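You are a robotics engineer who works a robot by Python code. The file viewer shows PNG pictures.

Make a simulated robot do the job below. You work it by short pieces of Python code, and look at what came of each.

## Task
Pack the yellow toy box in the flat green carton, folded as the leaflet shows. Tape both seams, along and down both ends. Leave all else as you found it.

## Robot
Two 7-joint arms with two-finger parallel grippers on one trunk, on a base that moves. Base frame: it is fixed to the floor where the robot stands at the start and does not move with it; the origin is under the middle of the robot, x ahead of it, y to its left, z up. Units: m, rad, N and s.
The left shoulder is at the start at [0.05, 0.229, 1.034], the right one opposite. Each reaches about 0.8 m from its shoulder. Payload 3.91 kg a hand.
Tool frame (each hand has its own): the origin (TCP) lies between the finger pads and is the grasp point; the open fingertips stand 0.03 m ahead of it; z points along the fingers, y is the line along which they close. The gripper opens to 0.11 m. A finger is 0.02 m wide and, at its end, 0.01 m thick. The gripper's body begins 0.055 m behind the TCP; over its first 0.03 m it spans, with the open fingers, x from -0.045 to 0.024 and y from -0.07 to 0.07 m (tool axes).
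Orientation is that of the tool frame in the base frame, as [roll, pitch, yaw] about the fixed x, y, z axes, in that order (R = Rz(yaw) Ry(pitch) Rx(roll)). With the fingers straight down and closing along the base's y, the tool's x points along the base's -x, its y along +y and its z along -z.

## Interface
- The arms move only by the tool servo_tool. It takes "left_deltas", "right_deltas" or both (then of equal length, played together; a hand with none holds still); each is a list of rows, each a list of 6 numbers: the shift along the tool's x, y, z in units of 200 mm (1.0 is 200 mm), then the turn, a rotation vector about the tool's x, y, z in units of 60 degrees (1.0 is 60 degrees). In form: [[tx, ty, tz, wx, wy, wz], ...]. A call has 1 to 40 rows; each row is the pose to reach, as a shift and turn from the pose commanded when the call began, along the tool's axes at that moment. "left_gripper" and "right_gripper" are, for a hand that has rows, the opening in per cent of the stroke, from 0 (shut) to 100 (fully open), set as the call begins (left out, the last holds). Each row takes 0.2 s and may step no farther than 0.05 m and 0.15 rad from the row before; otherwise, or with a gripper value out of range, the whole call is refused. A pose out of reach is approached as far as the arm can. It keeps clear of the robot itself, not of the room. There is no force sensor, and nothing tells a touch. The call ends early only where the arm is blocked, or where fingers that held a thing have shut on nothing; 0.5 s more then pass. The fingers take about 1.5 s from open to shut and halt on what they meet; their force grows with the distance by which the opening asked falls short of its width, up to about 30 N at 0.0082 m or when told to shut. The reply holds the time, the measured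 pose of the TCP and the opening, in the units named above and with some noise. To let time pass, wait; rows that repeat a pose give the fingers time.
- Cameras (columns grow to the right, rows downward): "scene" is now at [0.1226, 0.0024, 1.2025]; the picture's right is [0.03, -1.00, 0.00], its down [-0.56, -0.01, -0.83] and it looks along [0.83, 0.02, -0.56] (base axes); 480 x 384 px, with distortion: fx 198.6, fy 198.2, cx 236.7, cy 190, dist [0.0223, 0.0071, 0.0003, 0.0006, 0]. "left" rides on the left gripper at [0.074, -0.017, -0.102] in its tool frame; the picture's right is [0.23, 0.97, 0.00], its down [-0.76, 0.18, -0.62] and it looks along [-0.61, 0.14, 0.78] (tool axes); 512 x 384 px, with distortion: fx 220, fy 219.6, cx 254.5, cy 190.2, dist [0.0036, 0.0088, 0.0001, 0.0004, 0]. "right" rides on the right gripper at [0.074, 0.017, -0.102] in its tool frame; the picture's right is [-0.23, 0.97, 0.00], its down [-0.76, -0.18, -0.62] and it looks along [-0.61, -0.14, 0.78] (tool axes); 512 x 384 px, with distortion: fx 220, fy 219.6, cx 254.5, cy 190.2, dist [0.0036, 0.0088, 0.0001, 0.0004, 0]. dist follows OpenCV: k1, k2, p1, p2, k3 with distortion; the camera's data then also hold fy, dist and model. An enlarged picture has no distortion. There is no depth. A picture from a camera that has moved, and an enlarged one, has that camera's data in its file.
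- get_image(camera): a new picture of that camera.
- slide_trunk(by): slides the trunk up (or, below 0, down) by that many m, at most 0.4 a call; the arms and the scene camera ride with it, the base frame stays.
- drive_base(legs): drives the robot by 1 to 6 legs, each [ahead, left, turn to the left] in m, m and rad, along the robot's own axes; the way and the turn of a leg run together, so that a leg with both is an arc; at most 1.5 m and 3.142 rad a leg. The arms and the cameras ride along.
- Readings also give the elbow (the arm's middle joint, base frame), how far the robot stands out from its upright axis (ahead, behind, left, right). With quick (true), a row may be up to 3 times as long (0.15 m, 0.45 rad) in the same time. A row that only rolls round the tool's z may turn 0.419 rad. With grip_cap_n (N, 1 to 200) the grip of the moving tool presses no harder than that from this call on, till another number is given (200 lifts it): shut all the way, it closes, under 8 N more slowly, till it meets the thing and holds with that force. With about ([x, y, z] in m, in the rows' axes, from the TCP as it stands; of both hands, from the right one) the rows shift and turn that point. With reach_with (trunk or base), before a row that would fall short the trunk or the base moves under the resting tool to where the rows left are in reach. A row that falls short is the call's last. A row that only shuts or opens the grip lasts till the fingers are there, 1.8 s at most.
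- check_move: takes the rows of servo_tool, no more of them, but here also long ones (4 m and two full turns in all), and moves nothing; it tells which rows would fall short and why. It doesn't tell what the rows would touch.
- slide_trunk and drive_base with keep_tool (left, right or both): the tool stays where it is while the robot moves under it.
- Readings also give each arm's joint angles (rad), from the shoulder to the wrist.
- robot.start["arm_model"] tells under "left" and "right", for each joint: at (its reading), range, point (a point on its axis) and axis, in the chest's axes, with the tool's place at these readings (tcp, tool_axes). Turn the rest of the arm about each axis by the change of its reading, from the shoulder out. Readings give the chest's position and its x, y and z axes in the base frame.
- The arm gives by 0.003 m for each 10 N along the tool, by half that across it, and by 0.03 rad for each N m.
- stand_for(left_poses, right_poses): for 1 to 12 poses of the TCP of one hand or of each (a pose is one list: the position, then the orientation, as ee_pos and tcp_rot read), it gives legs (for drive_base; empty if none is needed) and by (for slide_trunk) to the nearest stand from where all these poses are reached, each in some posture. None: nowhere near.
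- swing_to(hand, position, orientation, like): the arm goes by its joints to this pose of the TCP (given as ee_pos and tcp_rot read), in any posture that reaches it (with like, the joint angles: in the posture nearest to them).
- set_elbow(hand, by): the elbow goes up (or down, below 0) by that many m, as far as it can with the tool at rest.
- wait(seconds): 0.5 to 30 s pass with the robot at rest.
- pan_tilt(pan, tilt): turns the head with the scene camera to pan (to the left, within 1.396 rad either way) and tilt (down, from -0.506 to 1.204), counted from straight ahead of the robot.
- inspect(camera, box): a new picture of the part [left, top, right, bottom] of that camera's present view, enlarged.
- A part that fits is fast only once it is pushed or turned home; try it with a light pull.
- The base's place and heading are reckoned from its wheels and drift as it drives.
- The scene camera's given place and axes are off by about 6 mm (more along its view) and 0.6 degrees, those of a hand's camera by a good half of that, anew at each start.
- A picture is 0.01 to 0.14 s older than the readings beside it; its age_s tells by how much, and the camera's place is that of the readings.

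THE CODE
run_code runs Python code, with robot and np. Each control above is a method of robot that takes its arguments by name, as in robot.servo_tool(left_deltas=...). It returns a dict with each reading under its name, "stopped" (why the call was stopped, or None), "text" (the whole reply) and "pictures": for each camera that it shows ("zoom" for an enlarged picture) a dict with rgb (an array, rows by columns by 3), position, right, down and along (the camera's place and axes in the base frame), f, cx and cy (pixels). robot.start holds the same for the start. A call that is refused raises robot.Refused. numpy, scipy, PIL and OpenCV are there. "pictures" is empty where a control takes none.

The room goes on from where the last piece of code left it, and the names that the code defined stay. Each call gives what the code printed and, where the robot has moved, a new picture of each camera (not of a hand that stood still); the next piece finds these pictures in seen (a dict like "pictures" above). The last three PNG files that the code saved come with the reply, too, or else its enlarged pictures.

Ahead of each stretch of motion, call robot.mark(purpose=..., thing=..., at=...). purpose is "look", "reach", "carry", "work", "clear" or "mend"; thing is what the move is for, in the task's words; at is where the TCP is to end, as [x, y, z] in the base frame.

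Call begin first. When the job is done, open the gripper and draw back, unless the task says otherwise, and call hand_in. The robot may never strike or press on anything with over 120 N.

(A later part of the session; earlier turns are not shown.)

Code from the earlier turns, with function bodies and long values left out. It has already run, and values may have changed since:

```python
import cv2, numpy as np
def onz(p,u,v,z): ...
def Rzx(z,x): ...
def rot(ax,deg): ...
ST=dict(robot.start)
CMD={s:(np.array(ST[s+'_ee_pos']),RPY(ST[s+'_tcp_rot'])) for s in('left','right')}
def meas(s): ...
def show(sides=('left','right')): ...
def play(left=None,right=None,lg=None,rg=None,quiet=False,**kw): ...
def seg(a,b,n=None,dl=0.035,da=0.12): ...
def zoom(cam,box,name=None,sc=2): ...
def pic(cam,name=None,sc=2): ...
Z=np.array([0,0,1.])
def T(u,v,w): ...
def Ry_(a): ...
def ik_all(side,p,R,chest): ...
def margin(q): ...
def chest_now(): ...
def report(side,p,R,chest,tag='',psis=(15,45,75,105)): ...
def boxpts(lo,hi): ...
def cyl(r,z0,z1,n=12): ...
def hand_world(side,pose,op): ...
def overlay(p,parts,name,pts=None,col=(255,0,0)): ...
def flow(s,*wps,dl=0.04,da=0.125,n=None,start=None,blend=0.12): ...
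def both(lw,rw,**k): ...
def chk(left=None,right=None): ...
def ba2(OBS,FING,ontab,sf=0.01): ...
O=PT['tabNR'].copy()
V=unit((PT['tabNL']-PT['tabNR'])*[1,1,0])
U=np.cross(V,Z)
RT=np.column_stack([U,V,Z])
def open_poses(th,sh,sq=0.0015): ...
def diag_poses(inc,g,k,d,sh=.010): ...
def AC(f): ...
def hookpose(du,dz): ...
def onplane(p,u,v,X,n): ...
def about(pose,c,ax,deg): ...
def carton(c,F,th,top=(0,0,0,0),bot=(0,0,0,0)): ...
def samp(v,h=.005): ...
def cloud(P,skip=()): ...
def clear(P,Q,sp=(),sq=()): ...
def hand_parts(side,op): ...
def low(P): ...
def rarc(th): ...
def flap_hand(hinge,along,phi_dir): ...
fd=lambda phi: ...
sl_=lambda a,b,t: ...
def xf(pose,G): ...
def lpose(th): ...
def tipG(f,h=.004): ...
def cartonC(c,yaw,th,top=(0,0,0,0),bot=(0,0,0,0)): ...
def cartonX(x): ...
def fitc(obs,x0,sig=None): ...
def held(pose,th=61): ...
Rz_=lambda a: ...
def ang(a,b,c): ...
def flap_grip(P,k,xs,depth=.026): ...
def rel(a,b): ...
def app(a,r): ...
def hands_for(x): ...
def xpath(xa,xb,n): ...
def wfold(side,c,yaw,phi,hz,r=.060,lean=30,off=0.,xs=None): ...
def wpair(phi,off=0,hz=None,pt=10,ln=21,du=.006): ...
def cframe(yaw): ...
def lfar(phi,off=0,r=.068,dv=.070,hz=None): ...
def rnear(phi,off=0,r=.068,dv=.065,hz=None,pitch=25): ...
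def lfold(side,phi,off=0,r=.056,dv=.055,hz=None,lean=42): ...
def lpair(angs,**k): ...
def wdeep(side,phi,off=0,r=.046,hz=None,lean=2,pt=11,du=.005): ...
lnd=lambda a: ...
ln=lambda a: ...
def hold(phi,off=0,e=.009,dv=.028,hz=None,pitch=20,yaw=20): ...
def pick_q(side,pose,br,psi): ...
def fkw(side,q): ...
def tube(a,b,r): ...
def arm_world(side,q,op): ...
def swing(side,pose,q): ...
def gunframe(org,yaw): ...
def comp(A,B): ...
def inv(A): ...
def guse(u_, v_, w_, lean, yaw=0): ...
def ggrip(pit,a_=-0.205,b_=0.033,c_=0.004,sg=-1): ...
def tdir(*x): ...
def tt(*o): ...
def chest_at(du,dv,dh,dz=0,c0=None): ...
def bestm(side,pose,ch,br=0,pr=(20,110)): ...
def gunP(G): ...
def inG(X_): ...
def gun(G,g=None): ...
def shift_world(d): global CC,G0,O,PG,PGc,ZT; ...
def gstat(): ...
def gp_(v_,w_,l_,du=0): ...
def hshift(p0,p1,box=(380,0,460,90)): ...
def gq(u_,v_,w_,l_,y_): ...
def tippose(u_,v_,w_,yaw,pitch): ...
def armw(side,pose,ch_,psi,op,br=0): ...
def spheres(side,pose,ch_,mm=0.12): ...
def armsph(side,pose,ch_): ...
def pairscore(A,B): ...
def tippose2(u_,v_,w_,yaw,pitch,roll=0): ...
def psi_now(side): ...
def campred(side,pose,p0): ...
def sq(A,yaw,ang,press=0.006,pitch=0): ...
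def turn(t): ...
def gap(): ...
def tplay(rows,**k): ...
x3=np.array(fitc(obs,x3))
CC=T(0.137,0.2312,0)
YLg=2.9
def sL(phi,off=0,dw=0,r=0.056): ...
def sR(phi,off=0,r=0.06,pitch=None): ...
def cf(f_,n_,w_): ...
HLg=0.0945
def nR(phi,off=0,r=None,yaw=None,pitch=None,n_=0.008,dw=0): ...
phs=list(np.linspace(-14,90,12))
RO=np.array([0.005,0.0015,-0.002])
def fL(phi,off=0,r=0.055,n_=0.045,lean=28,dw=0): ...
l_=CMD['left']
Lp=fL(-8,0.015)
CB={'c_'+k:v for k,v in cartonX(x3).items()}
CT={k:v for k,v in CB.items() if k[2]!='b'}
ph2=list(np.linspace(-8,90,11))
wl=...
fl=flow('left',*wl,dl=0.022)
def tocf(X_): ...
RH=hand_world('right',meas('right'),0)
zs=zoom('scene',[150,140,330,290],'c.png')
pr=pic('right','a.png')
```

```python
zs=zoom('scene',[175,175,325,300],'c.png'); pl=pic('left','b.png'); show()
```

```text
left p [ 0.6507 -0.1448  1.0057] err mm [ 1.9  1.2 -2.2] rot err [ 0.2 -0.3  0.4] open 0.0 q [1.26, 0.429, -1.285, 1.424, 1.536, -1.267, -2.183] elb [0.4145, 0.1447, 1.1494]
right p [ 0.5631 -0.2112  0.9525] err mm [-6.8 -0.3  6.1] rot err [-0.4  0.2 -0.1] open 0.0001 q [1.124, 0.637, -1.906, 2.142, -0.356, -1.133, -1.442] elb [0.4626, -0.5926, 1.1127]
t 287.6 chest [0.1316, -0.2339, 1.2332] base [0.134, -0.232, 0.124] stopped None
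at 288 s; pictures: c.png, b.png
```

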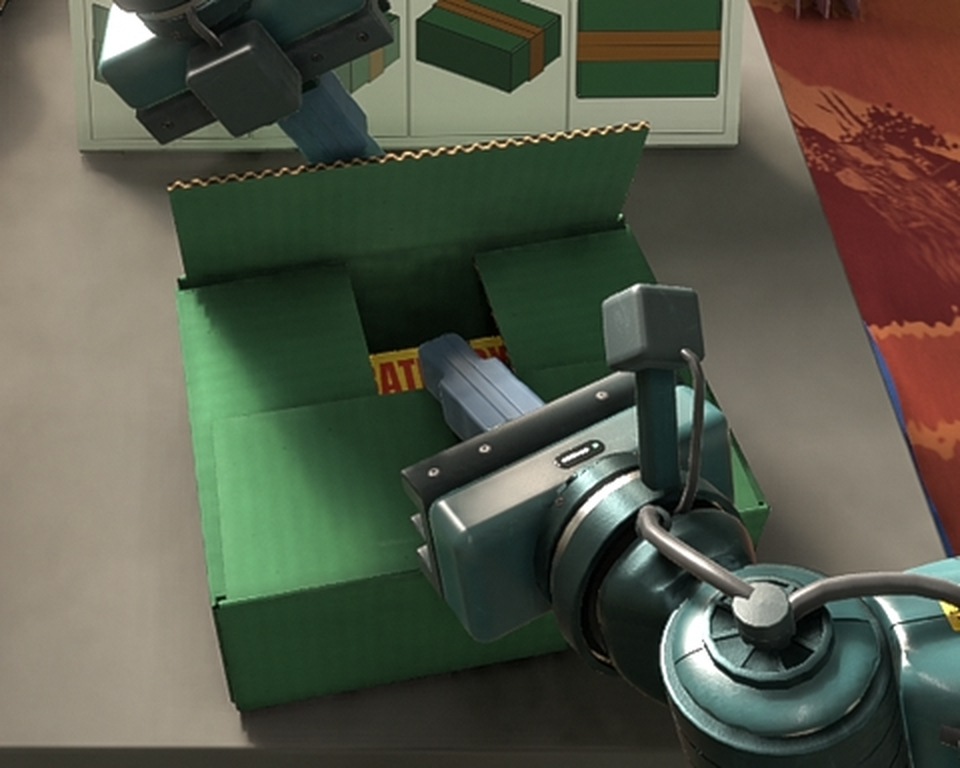

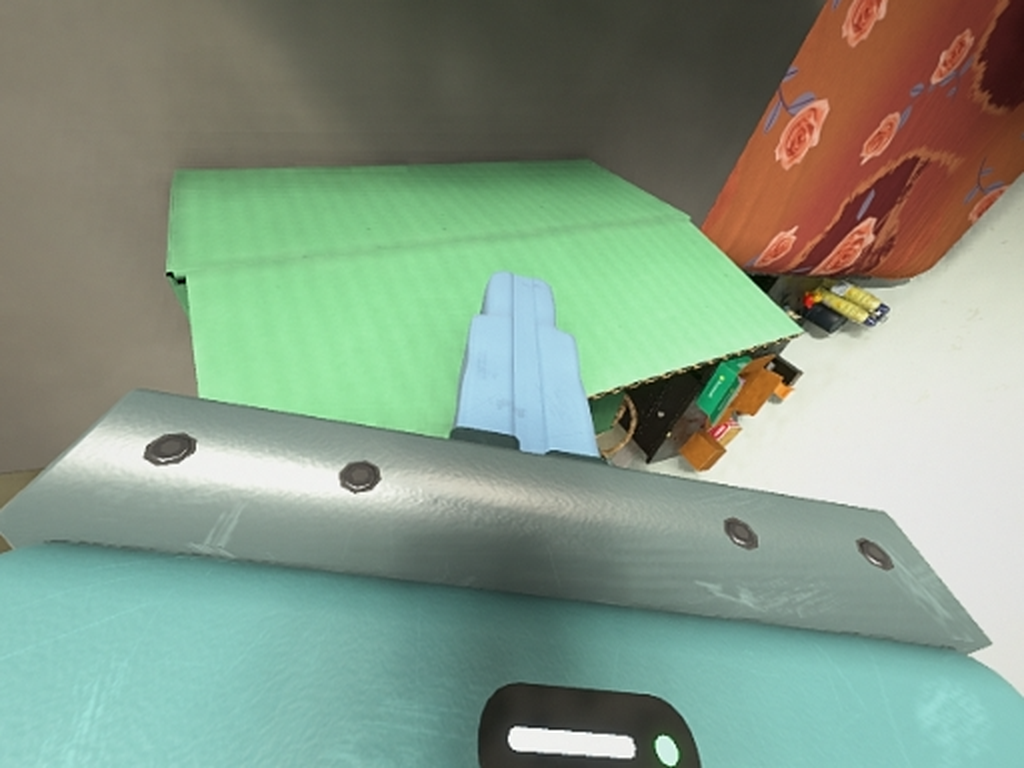

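```python
x4=x3.copy(); x4[:3]=[115,234,49]; x4[5]=9; x4[7:11]=[90,89,15,89]
obs=[(zs,'t2',5,167,186),(zs,'t2',1,647,122),(zs,'w0',1,213,606),(zs,'w0',5,771,506),(zs,'w0',0,239,710),(zs,'t0',1,212,420),(zs,'w2',5,177,279),(zs,'t3',1,348,262),(zs,'t1',5,475,254),
(pr,'t2',7,162,21),(pr,'t0',1,256,336),(pr,'t0',5,917,370),(pr,'t3',1,468,196),(pr,'t1',5,616,203),(pl,'w2',5,167,271),(pl,'w2',4,178,169),(pl,'w2',0,588,160),(pl,'w2',1,691,218),(pl,'t2',1,806,333)]
x4=np.array(fitc(obs,x4)); overlay(zs,{k:v for k,v in cartonX(x4).items() if k[0]!='b'},'a.png'); overlay(pr,{k:v for k,v in cartonX(x4).items() if k[0]=='t'},'b.png')
zd=zoom('right',[190,70,330,130],'c.png')
CC=T(x4[0]/1000,x4[1]/1000,0); YLg=x4[5]
for s_ in('left','right'):
    m_=meas(s_); print(s_,[tocf(m_[0]+m_[1]@np.array([-.01,b_,.03])) for b_ in(-.011,.011)])
```

```text
centre [114.9 237.1  47.7] rot [ 0.2 -0.3 10.5] theta 92.9 top [89.2 89.5 10.5 89.7] bot [90. 93. 90. 93.] res [2.4 1.3 0.7 2.  1.1 2.1 1.4 2.3 2.  4.8 1.4 0.6 1.3 5.5 7.3 0.5 0.6 0.1
 3. ]
left [array([0.0737, 0.0295, 0.1347]), array([0.0712, 0.0102, 0.145 ])]
right [array([0.0008, 0.0124, 0.0929]), array([ 0.007 , -0.0087,  0.093 ])]
at 288 s; pictures: a.png, b.png, c.png
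```

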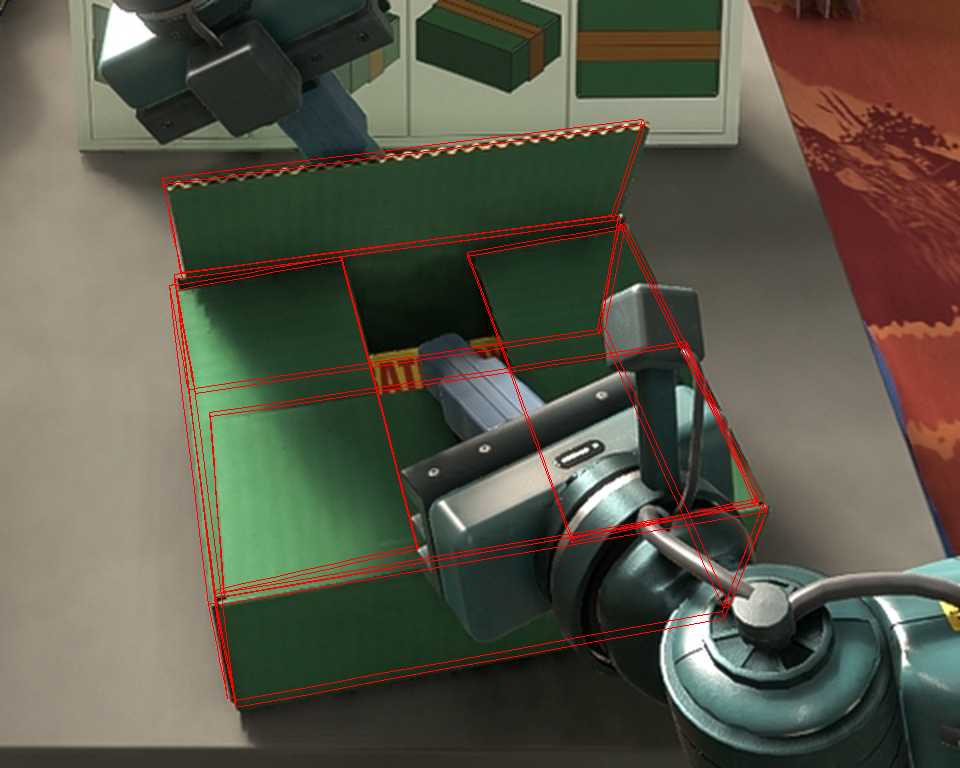

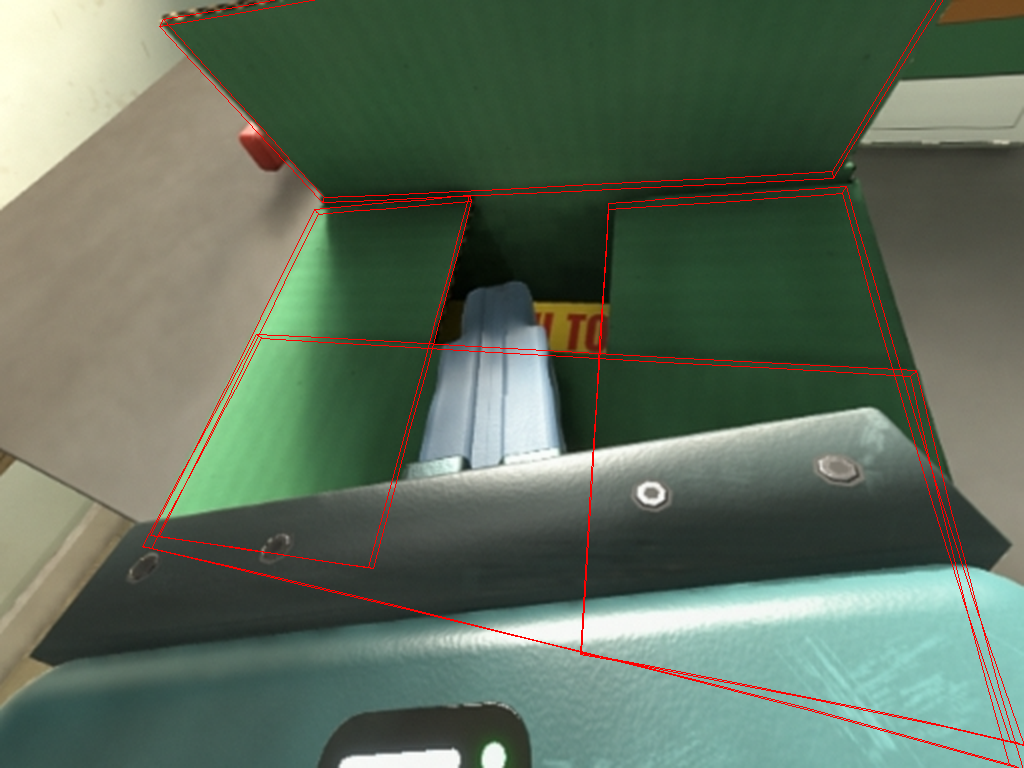

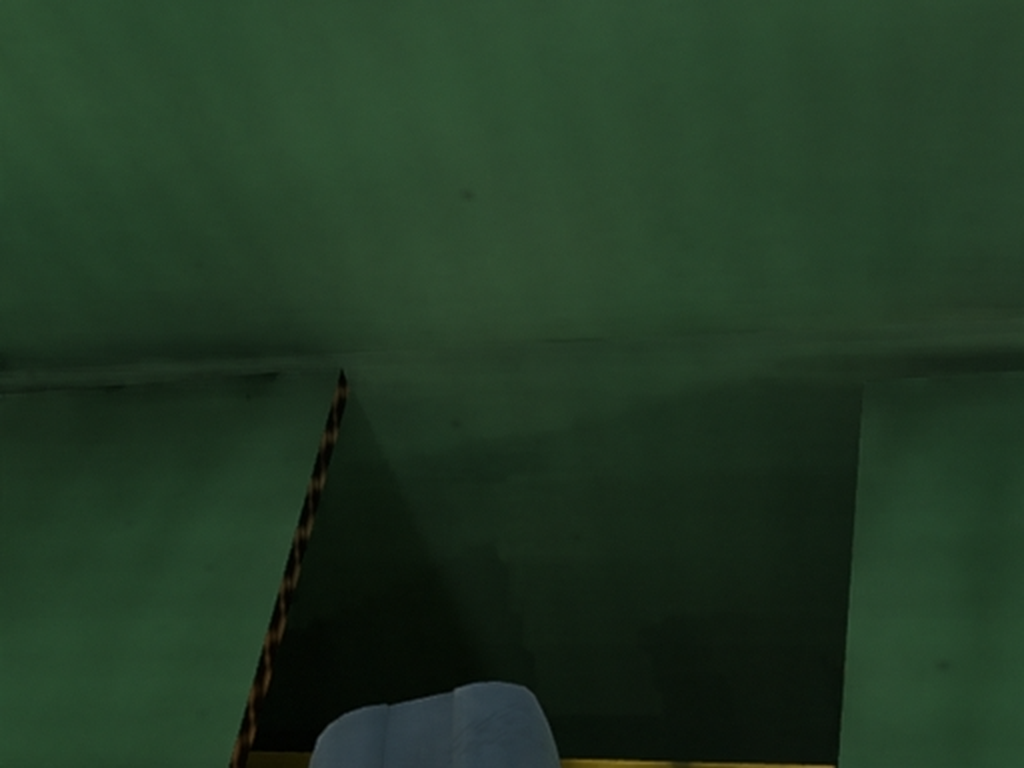

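```python
def fL(phi,off=0,r=0.064,n_=0.022,lean=22,dw=0,tilt=None):
    Ff,Nn=rot(Z,YLg)@U,rot(Z,YLg)@V; f_=np.radians(phi)
    tilt=35-25*np.clip((phi-35)/55,0,1) if tilt is None else tilt
    R_t=rot(Nn,-tilt)@Rzx(-np.cos(np.radians(lean))*Z-np.sin(np.radians(lean))*Nn,Ff)
    off=off+(0.08-r)*np.tan(np.radians(max(tilt-phi,0)))
    cs=np.array([[-.01,b,0.03] for b in(-.011,.011)])@R_t.T; lo=cs[np.argmin(cs[:,2])]
    return (T(*cf(0.080-r*np.sin(f_)+(0.0015+off)*np.cos(f_),n_,HLg+r*np.cos(f_)+(0.0015+off)*np.sin(f_)+dw))-lo+np.array([-0.0015,0,0.002]),R_t)
Lp=fL(-7,0.008); print(np.round(RT.T@Lp[1][:,2],2))
l_=CMD['left']; fl=flow('left',(l_[0]+0.016*U+0.004*Z,l_[1]),Lp,n=7)
kw=dict(yaw=20,pitch=21,n_=0.008)
r_=CMD['right']
fr=[r_,r_,r_,(r_[0]+0.006*Z,r_[1]),nR(82,r=0.086,**kw),nR(72,r=0.085,**kw),nR(62,r=0.083,**kw),nR(54,r=0.076,**kw),nR(54,r=0.068,**kw),nR(62,r=0.063,**kw),nR(72,r=0.063,**kw),nR(82,r=0.063,**kw),nR(90,r=0.063,**kw),nR(90,r=0.063,dw=-0.006,**kw),nR(90,r=0.063,dw=-0.011,**kw)]
fl=fl+[fl[-1]]*(len(fr)-len(fl))
CT={'c_'+k:v for k,v in cartonX(x4).items() if k[0]!='b'}
print([clear(hand_world('right',p_,0),{'t2':CT['c_t2'],**hand_world('left',Lp,0)}) for p_ in fr[5:10]])
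ph2=list(np.linspace(-7,90,12)); print([clear(hand_world('left',fL(a_,r=0.064-0.008*max(0,a_-35)/55),0),hand_world('right',nR(90,r=0.063,**kw),0)) for a_ in ph2[1::2]])
robot.mark(purpose='mend',thing='top long flaps',at=list(map(float,Lp[0])))
if chk(left=fl,right=fr): play(left=fl,right=fr)
zs=zoom('scene',[175,175,325,300],'c.png'); overlay(zs,{k:v for k,v in CT.items() if k in('c_w0','c_t0')},'c.png'); pr=pic('right','a.png')
```

```text
[ 0.59 -0.27 -0.76]
['58 f+tip/t2', '>60', '>60', '>60', '>60']
['>60', '>60', '54 house/cam', '42 f+tip/f+tip', '28 f+tip/f+tip', '25 f+tip/f+tip']
every row is in reach
left p [ 0.6681 -0.1487  1.0267] err mm [-0.6 -0.  -1.6] rot err [-0.1 -0.  -0.2] open 0.0 q [1.318, 0.469, -1.464, 1.766, 0.787, -1.15, -1.695] elb [0.4146, 0.1567, 1.1641]
right p [ 0.5404 -0.2127  0.9524] err mm [-3.1 -0.1 10. ] rot err [-0.5 -0.1 -0.3] open 0.0001 q [1.112, 0.656, -1.943, 2.196, -0.408, -1.127, -1.45] elb [0.4591, -0.598, 1.1145]
t 290.9 chest [0.131, -0.2344, 1.234] base [0.134, -0.2321, 0.124] stopped None
at 291 s; pictures: scene, right, left, c.png, a.png
```

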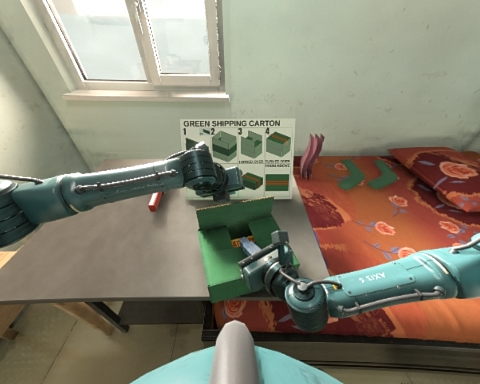

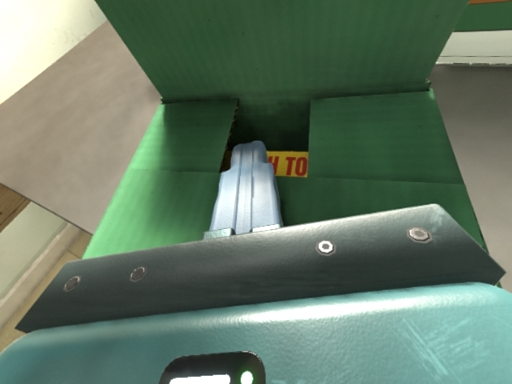

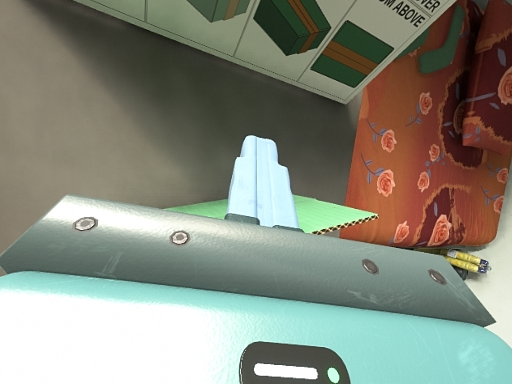

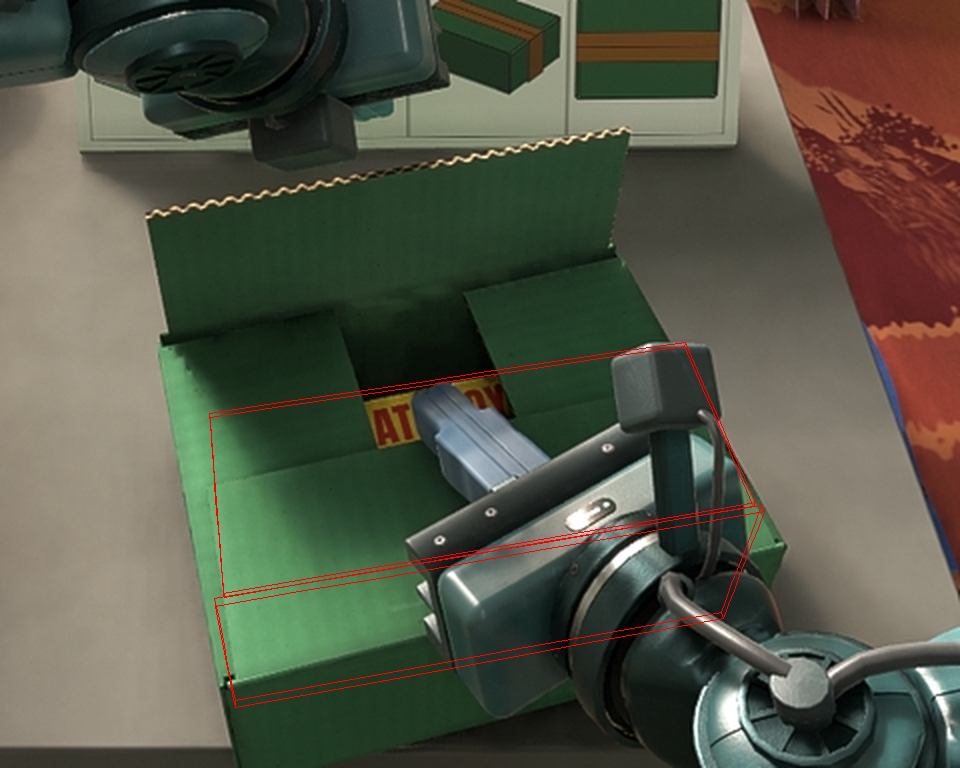

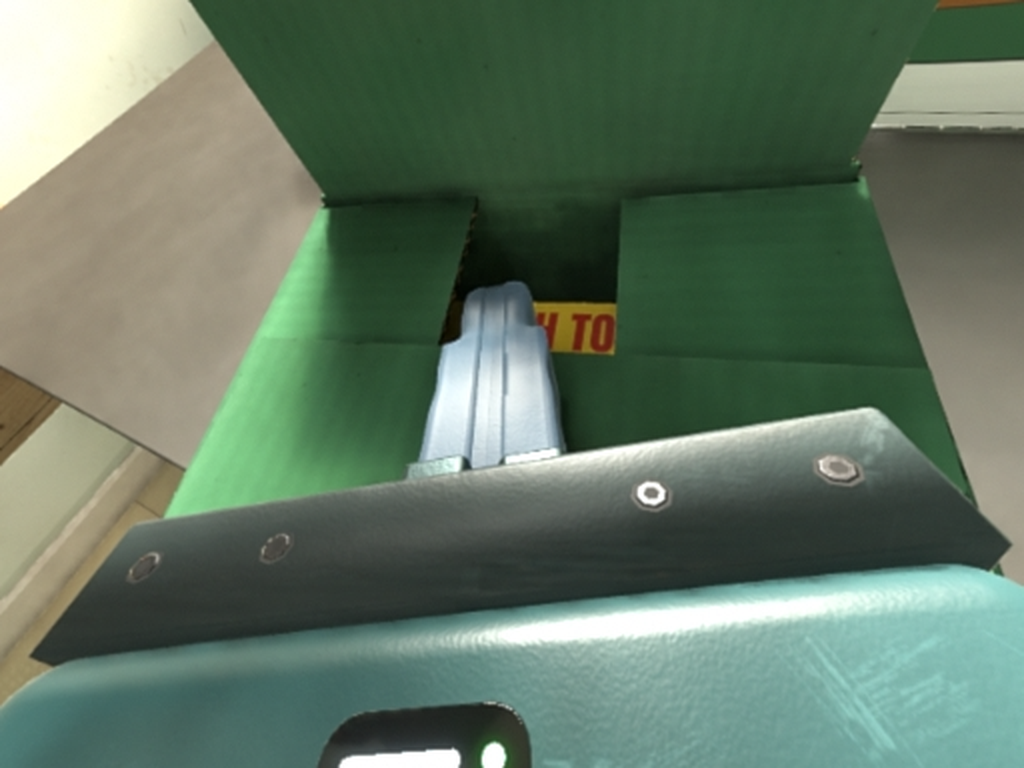

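```python
x5=x4.copy(); x5[:3]=[92,237,48]; x5[5]=14; x5[7:11]=[90,89,-7,89]
obs=[(zs,'t2',5,146,213),(zs,'t2',1,628,127),(zs,'w0',1,221,689),(zs,'w0',5,786,546),(zs,'t0',1,208,485),(zs,'w2',5,160,336),(zs,'t3',1,334,311),(zs,'t1',5,465,293),
(pr,'t0',1,258,338),(pr,'t0',5,927,369),(pr,'t3',1,472,197),(pr,'t1',5,622,201)]
x5=np.array(fitc(obs,x5)); CC=T(x5[0]/1000,x5[1]/1000,0); YLg=x5[5]
m_=meas('right'); print([tocf(m_[0]+m_[1]@np.array([-.01,b_,.03])) for b_ in(-.011,.011)])
def cfx(C_,Y_,f_,n_,w_): return C_+f_*(rot(Z,Y_)@U)+n_*(rot(Z,Y_)@V)+w_*Z
def inL(C_,Y_,F_,w_,tilt=8):
    Ff,Nn=rot(Z,Y_)@U,rot(Z,Y_)@V; R_t=rot(Nn,-tilt)@Rzx(-Z,Ff)
    return (cfx(C_,Y_,F_,0.012,w_)-R_t@np.array([0.01,0,0.03])+np.array([0,0,0.002]),R_t)
l_=CMD['left']; Li=inL(CC,YLg,0.066,0.105)
wl=[(l_[0]+0.028*Z-0.015*U,sl_(l_[1],Li[1],0.25)),(Li[0]+0.10*Z+0.012*U,sl_(l_[1],Li[1],0.8)),(Li[0]+0.07*Z,Li[1]),Li]
fl=flow('left',*wl,dl=0.022); CT={'c_'+k:v for k,v in cartonX(x5).items() if k[0]!='b'}; RH=hand_world('right',meas('right'),0)
print(len(fl),[clear(hand_world('left',p_,min(.088,0.015*i_)),{**CT,**RH}) for i_,p_ in enumerate(fl)]); ok_=chk(left=fl)
```

```text
centre [ 88.5 235.6  48.2] rot [-0.1  1.4 14.5] theta 91.7 top [90.5 89.2  1.3 87.9] bot [90. 93. 90. 93.] res [0.1 0.6 0.6 0.5 1.6 0.4 1.6 1.1 0.7 0.2 3.6 0.6]
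[array([0.005 , 0.0151, 0.0928]), array([ 0.0109, -0.0061,  0.093 ])]
11 ['35 f+/c_t2', '33 f+tip/c_t2', '25 f-tip/c_t2', '19 f-tip/c_t2', '27 f-tip/c_t2', '20 f-tip/c_t2', '14 f-tip/c_t2', '15 f-tip/c_t2', '15 f+tip/c_t2', '15 f+tip/c_t2', '9 f-tip/c_t3']
every row is in reach
at 291 s; pictures: scene
```

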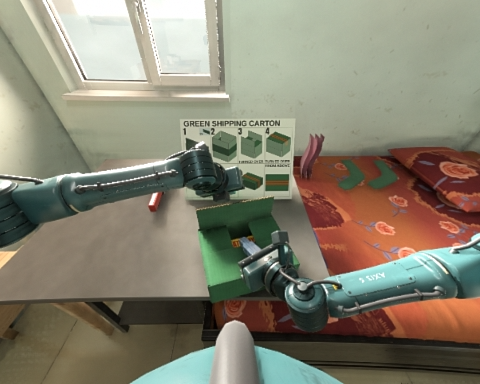

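```python
C1,Y1=T(0.155,0.237,0),10.0; C0_,Y0_=CC.copy(),YLg
robot.mark(purpose='mend',thing='green carton',at=list(map(float,inL(C1,Y1,0.0785,0.102)[0])))
play(left=fl,lg=80)
fl2=[];fr2=[]
for t_,F_,rr_,dw_ in [(0,.073,.091,-.005),(0,.0785,.091,.0),(0.08,.079,.086,.002),(0.2,.079,.079,.003),(0.34,.079,.071,.003),(0.5,.079,.064,.003),(0.66,.079,.062,.002),(0.8,.079,.062,.002),(0.92,.079,.062,.001),(1,.079,.062,0)]:
    CC=C0_+(C1-C0_)*t_; YLg=Y0_+(Y1-Y0_)*t_
    fl2.append(inL(CC,YLg,F_,0.102)); fr2.append(nR(90,r=rr_,dw=dw_,yaw=16+5*t_,pitch=21,n_=0.005+0.003*t_))
print(np.round((fr2[0][0]-CMD['right'][0])*1000,1))
if chk(left=fl2,right=fr2): play(left=fl2,right=fr2)
x6=x5.copy(); x6[:2]=[155,237]; x6[5]=10; CT={'c_'+k:v for k,v in cartonX(x6).items() if k[0]!='b'}
zs=zoom('scene',[175,165,325,290],'c.png'); overlay(zs,{k:v for k,v in CT.items() if k in('c_w0','c_t0','c_t2')},'c.png'); pr=pic('right','a.png')
```

```text
left p [ 0.5987 -0.1751  0.9735] err mm [ 0.5  0.1 -1.1] rot err [ 0.1 -0.1  0.1] open 0.0876 q [1.34, 0.22, -1.506, 1.541, 1.204, -1.578, -1.583] elb [0.4458, 0.0866, 1.1612]
t 293.4 chest [0.1311, -0.2342, 1.2334] base [0.134, -0.232, 0.124] stopped None
[1.8 1.5 6. ]
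every row is in reach
left p [ 0.679  -0.1662  0.9704] err mm [ 0.3 -0.4 -1.2] rot err [0.1 0.1 0.2] open 0.0876 q [1.363, 0.103, -1.484, 1.143, 1.225, -1.496, -1.932] elb [0.4526, 0.049, 1.1666]
right p [ 0.5785 -0.2094  0.9571] err mm [-3.9 -1.2  3.7] rot err [-0.1 -0.1 -0.3] open 0.0001 q [1.164, 0.665, -1.904, 2.11, -0.353, -1.007, -1.44] elb [0.4639, -0.5988, 1.1259]
t 295.8 chest [0.1317, -0.2342, 1.2333] base [0.134, -0.232, 0.124] stopped None
at 296 s; pictures: scene, right, left, c.png, a.png
```

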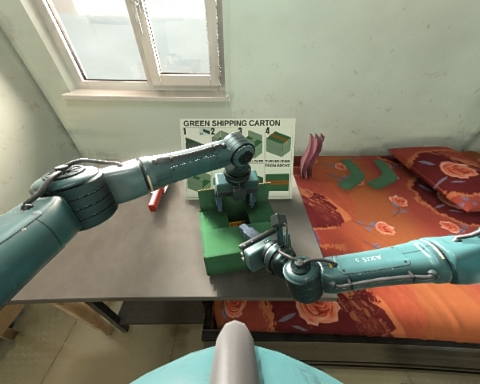

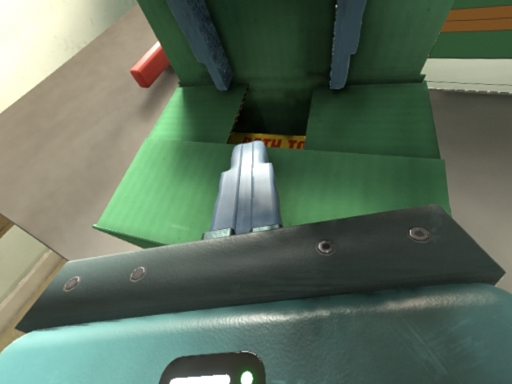

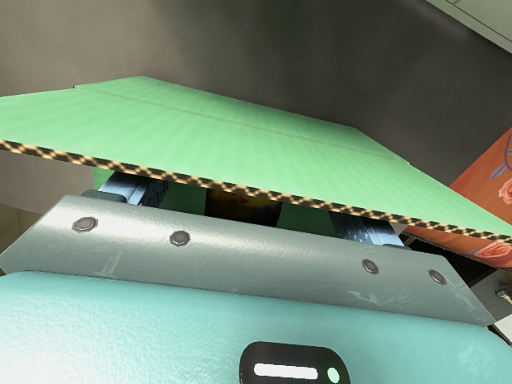

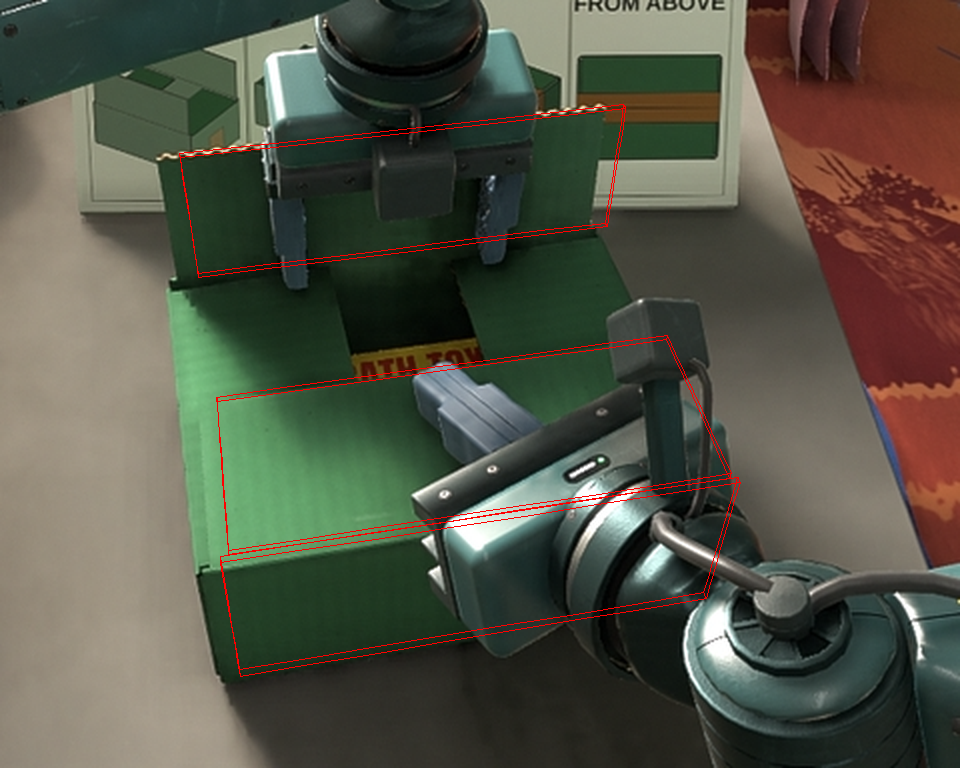

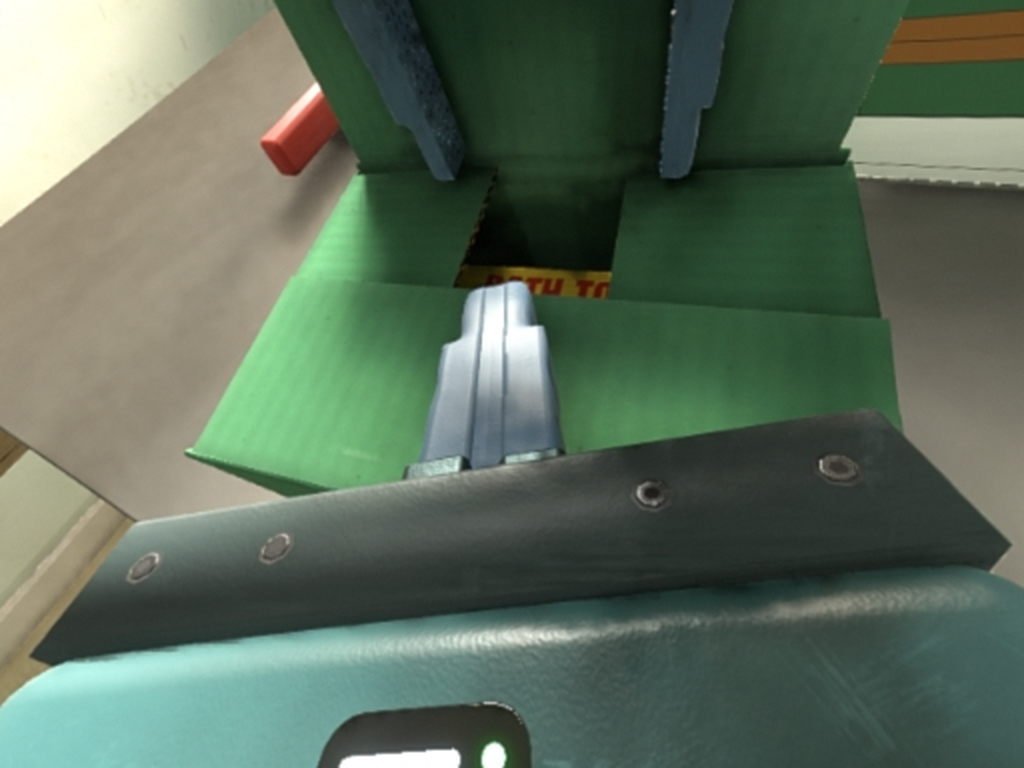

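```python
obs=[(zs,'t2',5,157,157),(zs,'t2',1,605,104),(zs,'w0',1,197,573),(zs,'w0',0,222,681),(zs,'t0',1,197,422),(zs,'w2',5,168,280),(zs,'t3',1,329,265),(zs,'t1',5,452,258),
(pr,'t0',1,293,277),(pr,'t0',5,890,319),(pr,'t3',1,493,168),(pr,'t1',5,626,177),(pr,'w0',1,185,452)]
x6=np.array(fitc(obs,x6)); CC=T(x6[0]/1000,x6[1]/1000,0); YLg=x6[5]
m_=meas('right'); print([tocf(m_[0]+m_[1]@np.array([a_,b_,.03])) for a_,b_ in((-.01,-.011),(-.01,.011),(.01,.011))])
def fL(phi,off=0,r=None,n_=0.0,dw=0,tilt=None):
    Ff,Nn=rot(Z,YLg)@U,rot(Z,YLg)@V; f_=np.radians(phi); t_=np.clip((phi-38)/52,0,1)
    tilt=38-36*t_ if tilt is None else tilt; r=0.066-0.008*t_ if r is None else r
    R_t=rot(Nn,-tilt)@Rzx(-Z,Ff); off=off+(0.08-r)*np.tan(np.radians(max(tilt-phi,0)))
    return (T(*cf(0.080-r*np.sin(f_)+(0.0015+off)*np.cos(f_),n_,HLg+r*np.cos(f_)+(0.0015+off)*np.sin(f_)+dw))-R_t@np.array([-.01,0,.03])+np.array([0,0,0.0015]),R_t)
l_=CMD['left']; Lp=fL(0,0.009); Ff=rot(Z,YLg)@U
wl=[(l_[0]+0.02*Z-0.01*Ff,l_[1]),(l_[0]+0.085*Z-0.014*Ff,sl_(l_[1],Lp[1],0.25)),(Lp[0]+0.034*Z-0.002*Ff,sl_(l_[1],Lp[1],0.9)),Lp]
fl=flow('left',*wl,dl=0.022); CT={'c_'+k:v for k,v in cartonX(x6).items() if k[0]!='b'}; RH=hand_world('right',meas('right'),0)
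print(len(fl),[clear(hand_world('left',p_,.088),{**CT,**RH}) for p_ in fl])
ph2=list(np.linspace(0,90,13)); RA=arm_world('right',np.array(ST['right_joint angles']),0); print([clear(hand_world('left',fL(a_),.088),RA) for a_ in ph2[::2]]); ok_=chk(left=fl+[fL(a_) for a_ in ph2])
```

```text
centre [152.  245.6  48.2] rot [-1.4  1.1  9.1] theta 92.3 top [87.  89.1 -0.4 87.8] bot [90. 93. 90. 93.] res [0.5 0.8 0.9 0.1 6.8 1.3 1.2 0.5 0.3 0.1 3.  0.5 2.3]
[array([-0.0233,  0.0087,  0.0977]), array([-0.0152, -0.0117,  0.0977]), array([-0.0085, -0.009 ,  0.1164])]
10 ['4 f+tip/c_t2', '10 f+tip/c_t2', '11 f+tip/c_t2', '12 f+tip/c_t2', '19 f+tip/c_t2', '19 f+tip/c_t2', '19 f+tip/c_t2', '19 f+tip/c_t2', '9 f+tip/c_t2', '5 f+/c_t2']
['>60', '50 bump/cam', '31 bump/cam', '26 bump/cam', '36 bump/cam', '45 f+tip/f+tip', '46 f+/f+tip']
every row is in reach
at 296 s; pictures: scene
```

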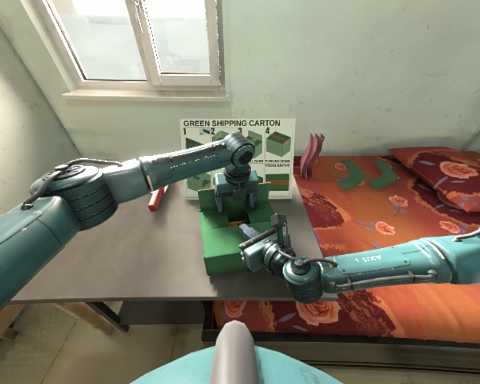

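```python
r_=CMD['right']; Rh_=(r_[0]-0.013*Z,r_[1])
robot.mark(purpose='work',thing='top long flap (far)',at=list(map(float,fL(90)[0])))
play(left=fl+[fL(a_) for a_ in ph2[:5]],right=seg(r_,Rh_,3)+[Rh_]*(len(fl)+2))
zs=zoom('scene',[175,165,325,290],'c.png'); overlay(zs,{k:v for k,v in CT.items() if k in('c_w0','c_t0')},'c.png'); pr=pic('right','a.png')
```

```text
left p [ 0.6565 -0.1766  1.0222] err mm [ 2.6  0.5 -1.8] rot err [ 0.1 -0.3  1. ] open 0.0875 q [1.457, 0.183, -1.632, 1.63, 0.787, -1.543, -1.485] elb [0.4535, 0.0772, 1.1991]
right p [ 0.5794 -0.208   0.9536] err mm [-3.   0.2 13.2] rot err [ 0.7 -1.5 -0.2] open 0.0001 q [1.136, 0.66, -1.902, 2.087, -0.41, -1.0, -1.419] elb [0.4624, -0.5999, 1.1171]
t 299.1 chest [0.1312, -0.234, 1.2336] base [0.134, -0.232, 0.124] stopped None
at 299 s; pictures: scene, right, left, c.png, a.png
```

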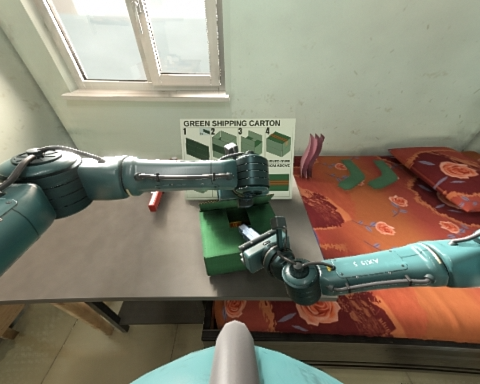

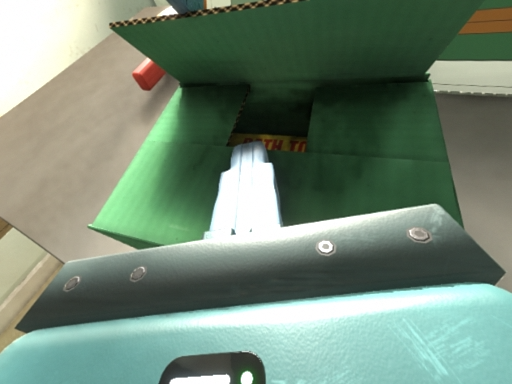

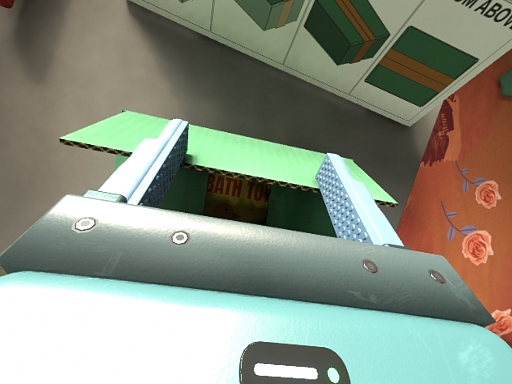

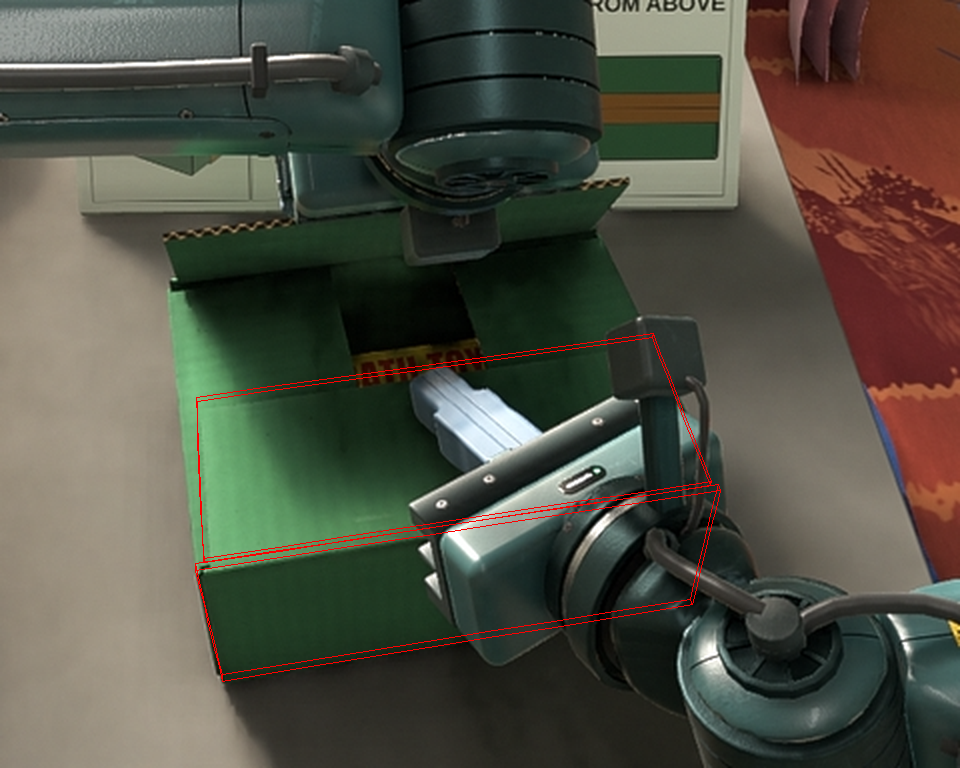

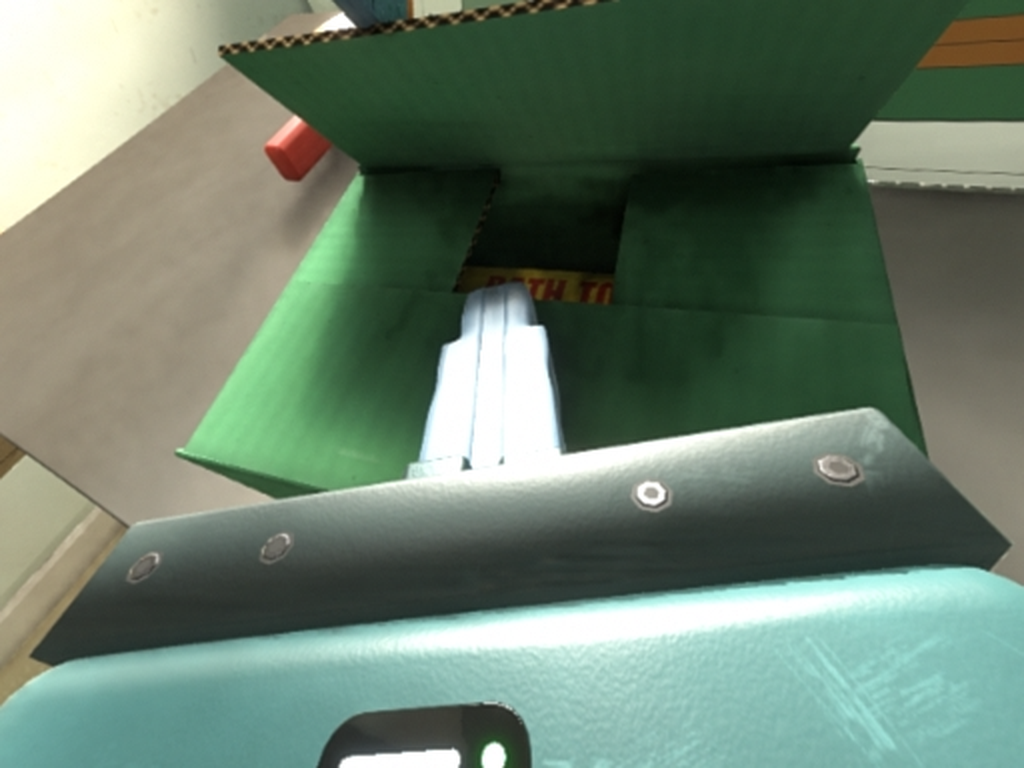

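```python
play(left=[fL(a_) for a_ in ph2[5:]]+[fL(90,dw=-0.004),fL(90,dw=-0.008)])
zs=zoom('scene',[175,165,325,290],'c.png'); pr=pic('right','a.png'); pl=pic('left','b.png')
```

```text
left p [ 0.6438 -0.181   0.9645] err mm [-2.  -1.6  5.4] rot err [ 0.1 -0.3  0.3] open 0.0876 q [1.332, 0.11, -1.463, 1.21, 1.285, -1.548, -1.901] elb [0.4508, 0.0531, 1.1605]
t 301.3 chest [0.1304, -0.2332, 1.2332] base [0.134, -0.232, 0.124] stopped None
at 301 s; pictures: scene, left, c.png, a.png, b.png
```

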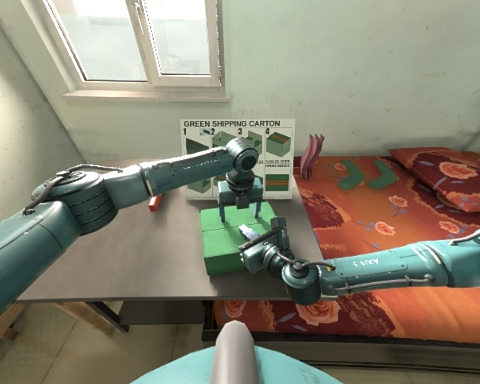

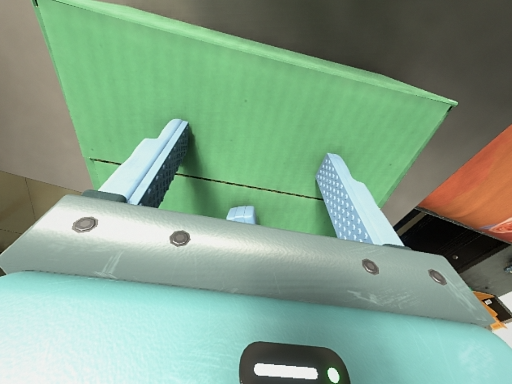

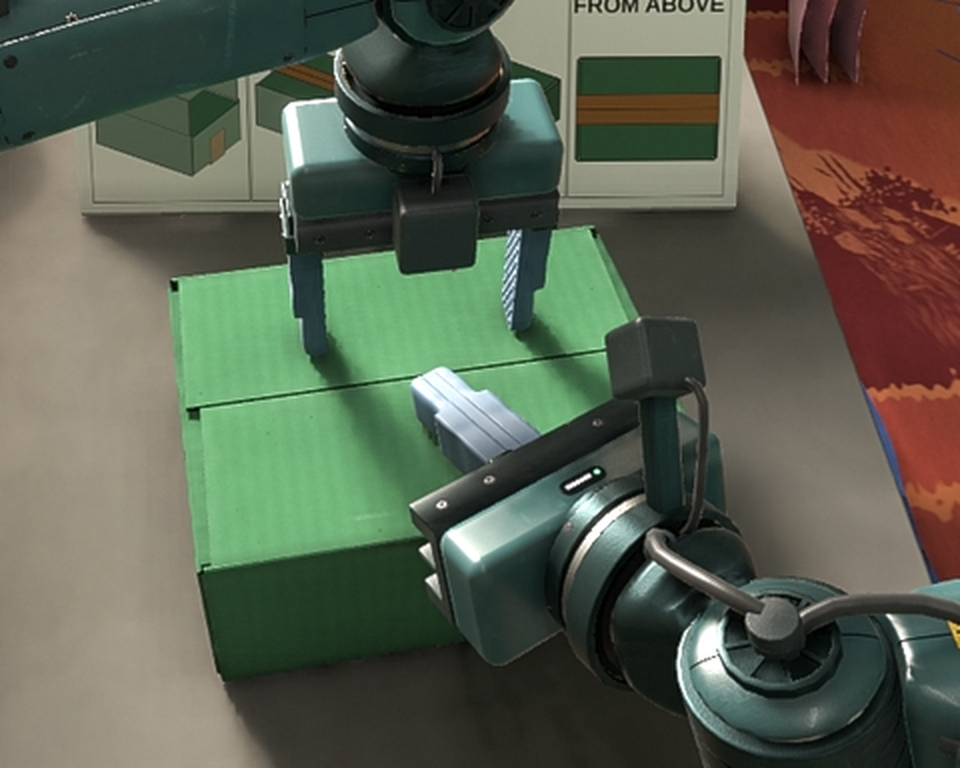

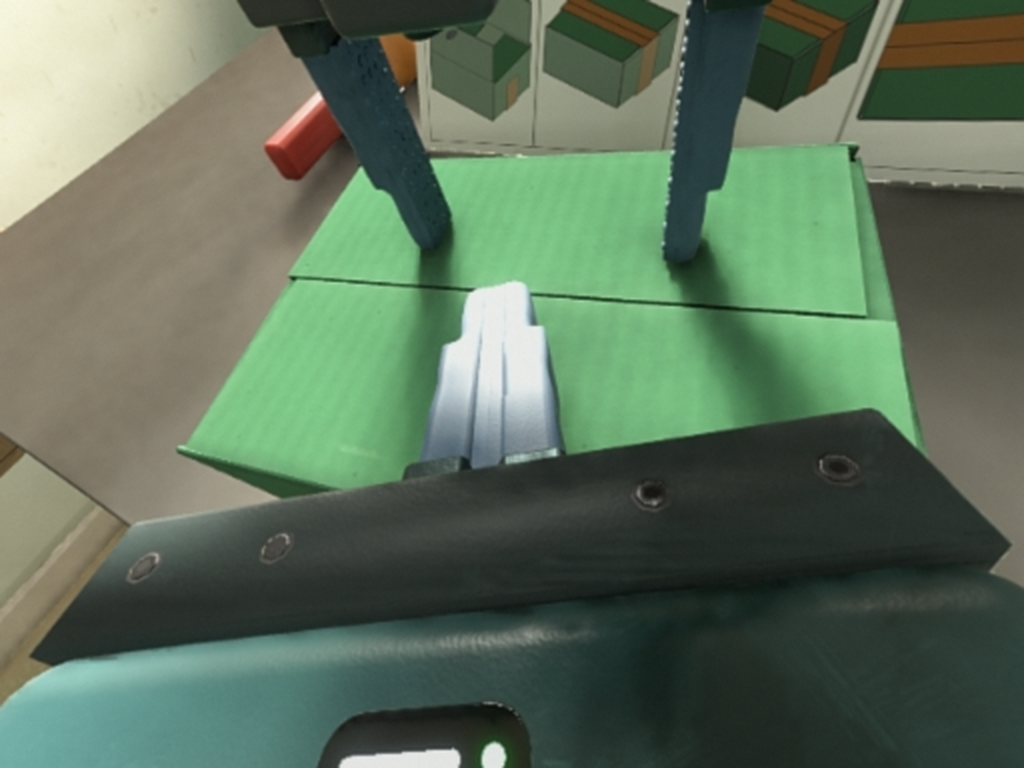

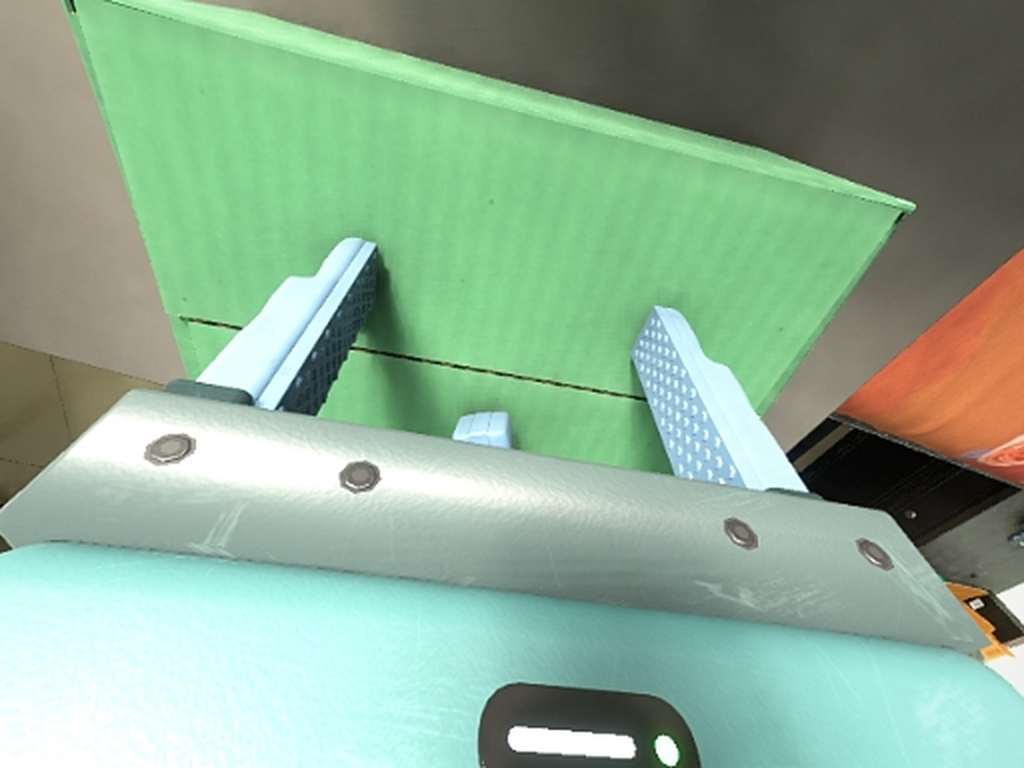

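```python
print([tocf(onz(pr,u_,v_,O[2]+.0945)) for u_,v_ in((292,277),(600,300),(864,317),(896,322))],[tocf(onz(pl,u_,v_,O[2]+.0945)) for u_,v_ in((188,319),(500,374))],tocf(onz(zs,400,378,O[2]+.0945)))
def hR(F_,n_,w_,yaw=24,pitch=21):
    P=tippose2(*cf(F_,n_,w_),yaw+YLg,pitch); return (P[0]+RO,P[1])
print(np.round((hR(-0.019,-0.001,0.083,22)[0]-CMD['right'][0])*1000,1))
fr=[hR(-0.019,-0.001,0.089,22),hR(-0.019,-0.001,0.095,22),hR(-0.016,0.002,0.098,22.5),hR(-0.011,0.008,0.099,23),hR(-0.006,0.014,0.099,23.5),hR(-0.002,0.019,0.099,24),hR(0.0005,0.021,0.098,24)]
print(clear(hand_world('right',fr[-1],.026),hand_world('left',meas('left'),.088)))
robot.mark(purpose='work',thing='top long flaps (hold them shut)',at=list(map(float,fr[-1][0])))
l_=CMD['left']; play(left=seg(l_,(l_[0]-0.003*Z,l_[1]),2),right=fr[:2],quiet=True)
play(right=fr[2:],rg=24)
m_=meas('right'); o_=ST['right_opening']/2; print([tocf(m_[0]+m_[1]@np.array([-.01,b_,.03])) for b_ in(-o_-.011,-o_,o_,o_+.011)])
pr=pic('right','a.png'); pl=pic('left','b.png')
```

```text
[array([0.0017, 0.1088, 0.0945]), array([ 0.0036, -0.027 ,  0.0945]), array([ 0.0055, -0.1025,  0.0945]), array([ 0.0046, -0.1098,  0.0945])] [array([-0.0028,  0.1068,  0.0945]), array([-0.0009,  0.0004,  0.0945])] [0.0004 0.0116 0.0945]
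[1.3 0.7 0. ]
13 f-tip/f-
right p [ 0.592  -0.1824  0.9618] err mm [-5.  -0.7  6.4] rot err [-0.1 -0.3  0. ] open 0.0261 q [1.185, 0.595, -1.881, 2.028, -0.305, -0.942, -1.457] elb [0.4734, -0.5812, 1.1264]
t 303.5 chest [0.1307, -0.2331, 1.233] base [0.134, -0.232, 0.124] stopped None
[array([-0.009 ,  0.0437,  0.1024]), array([-0.0045,  0.0336,  0.1024]), array([0.0061, 0.0098, 0.1026]), array([ 0.0106, -0.0003,  0.1026])]
at 304 s; pictures: scene, right, a.png, b.png
```

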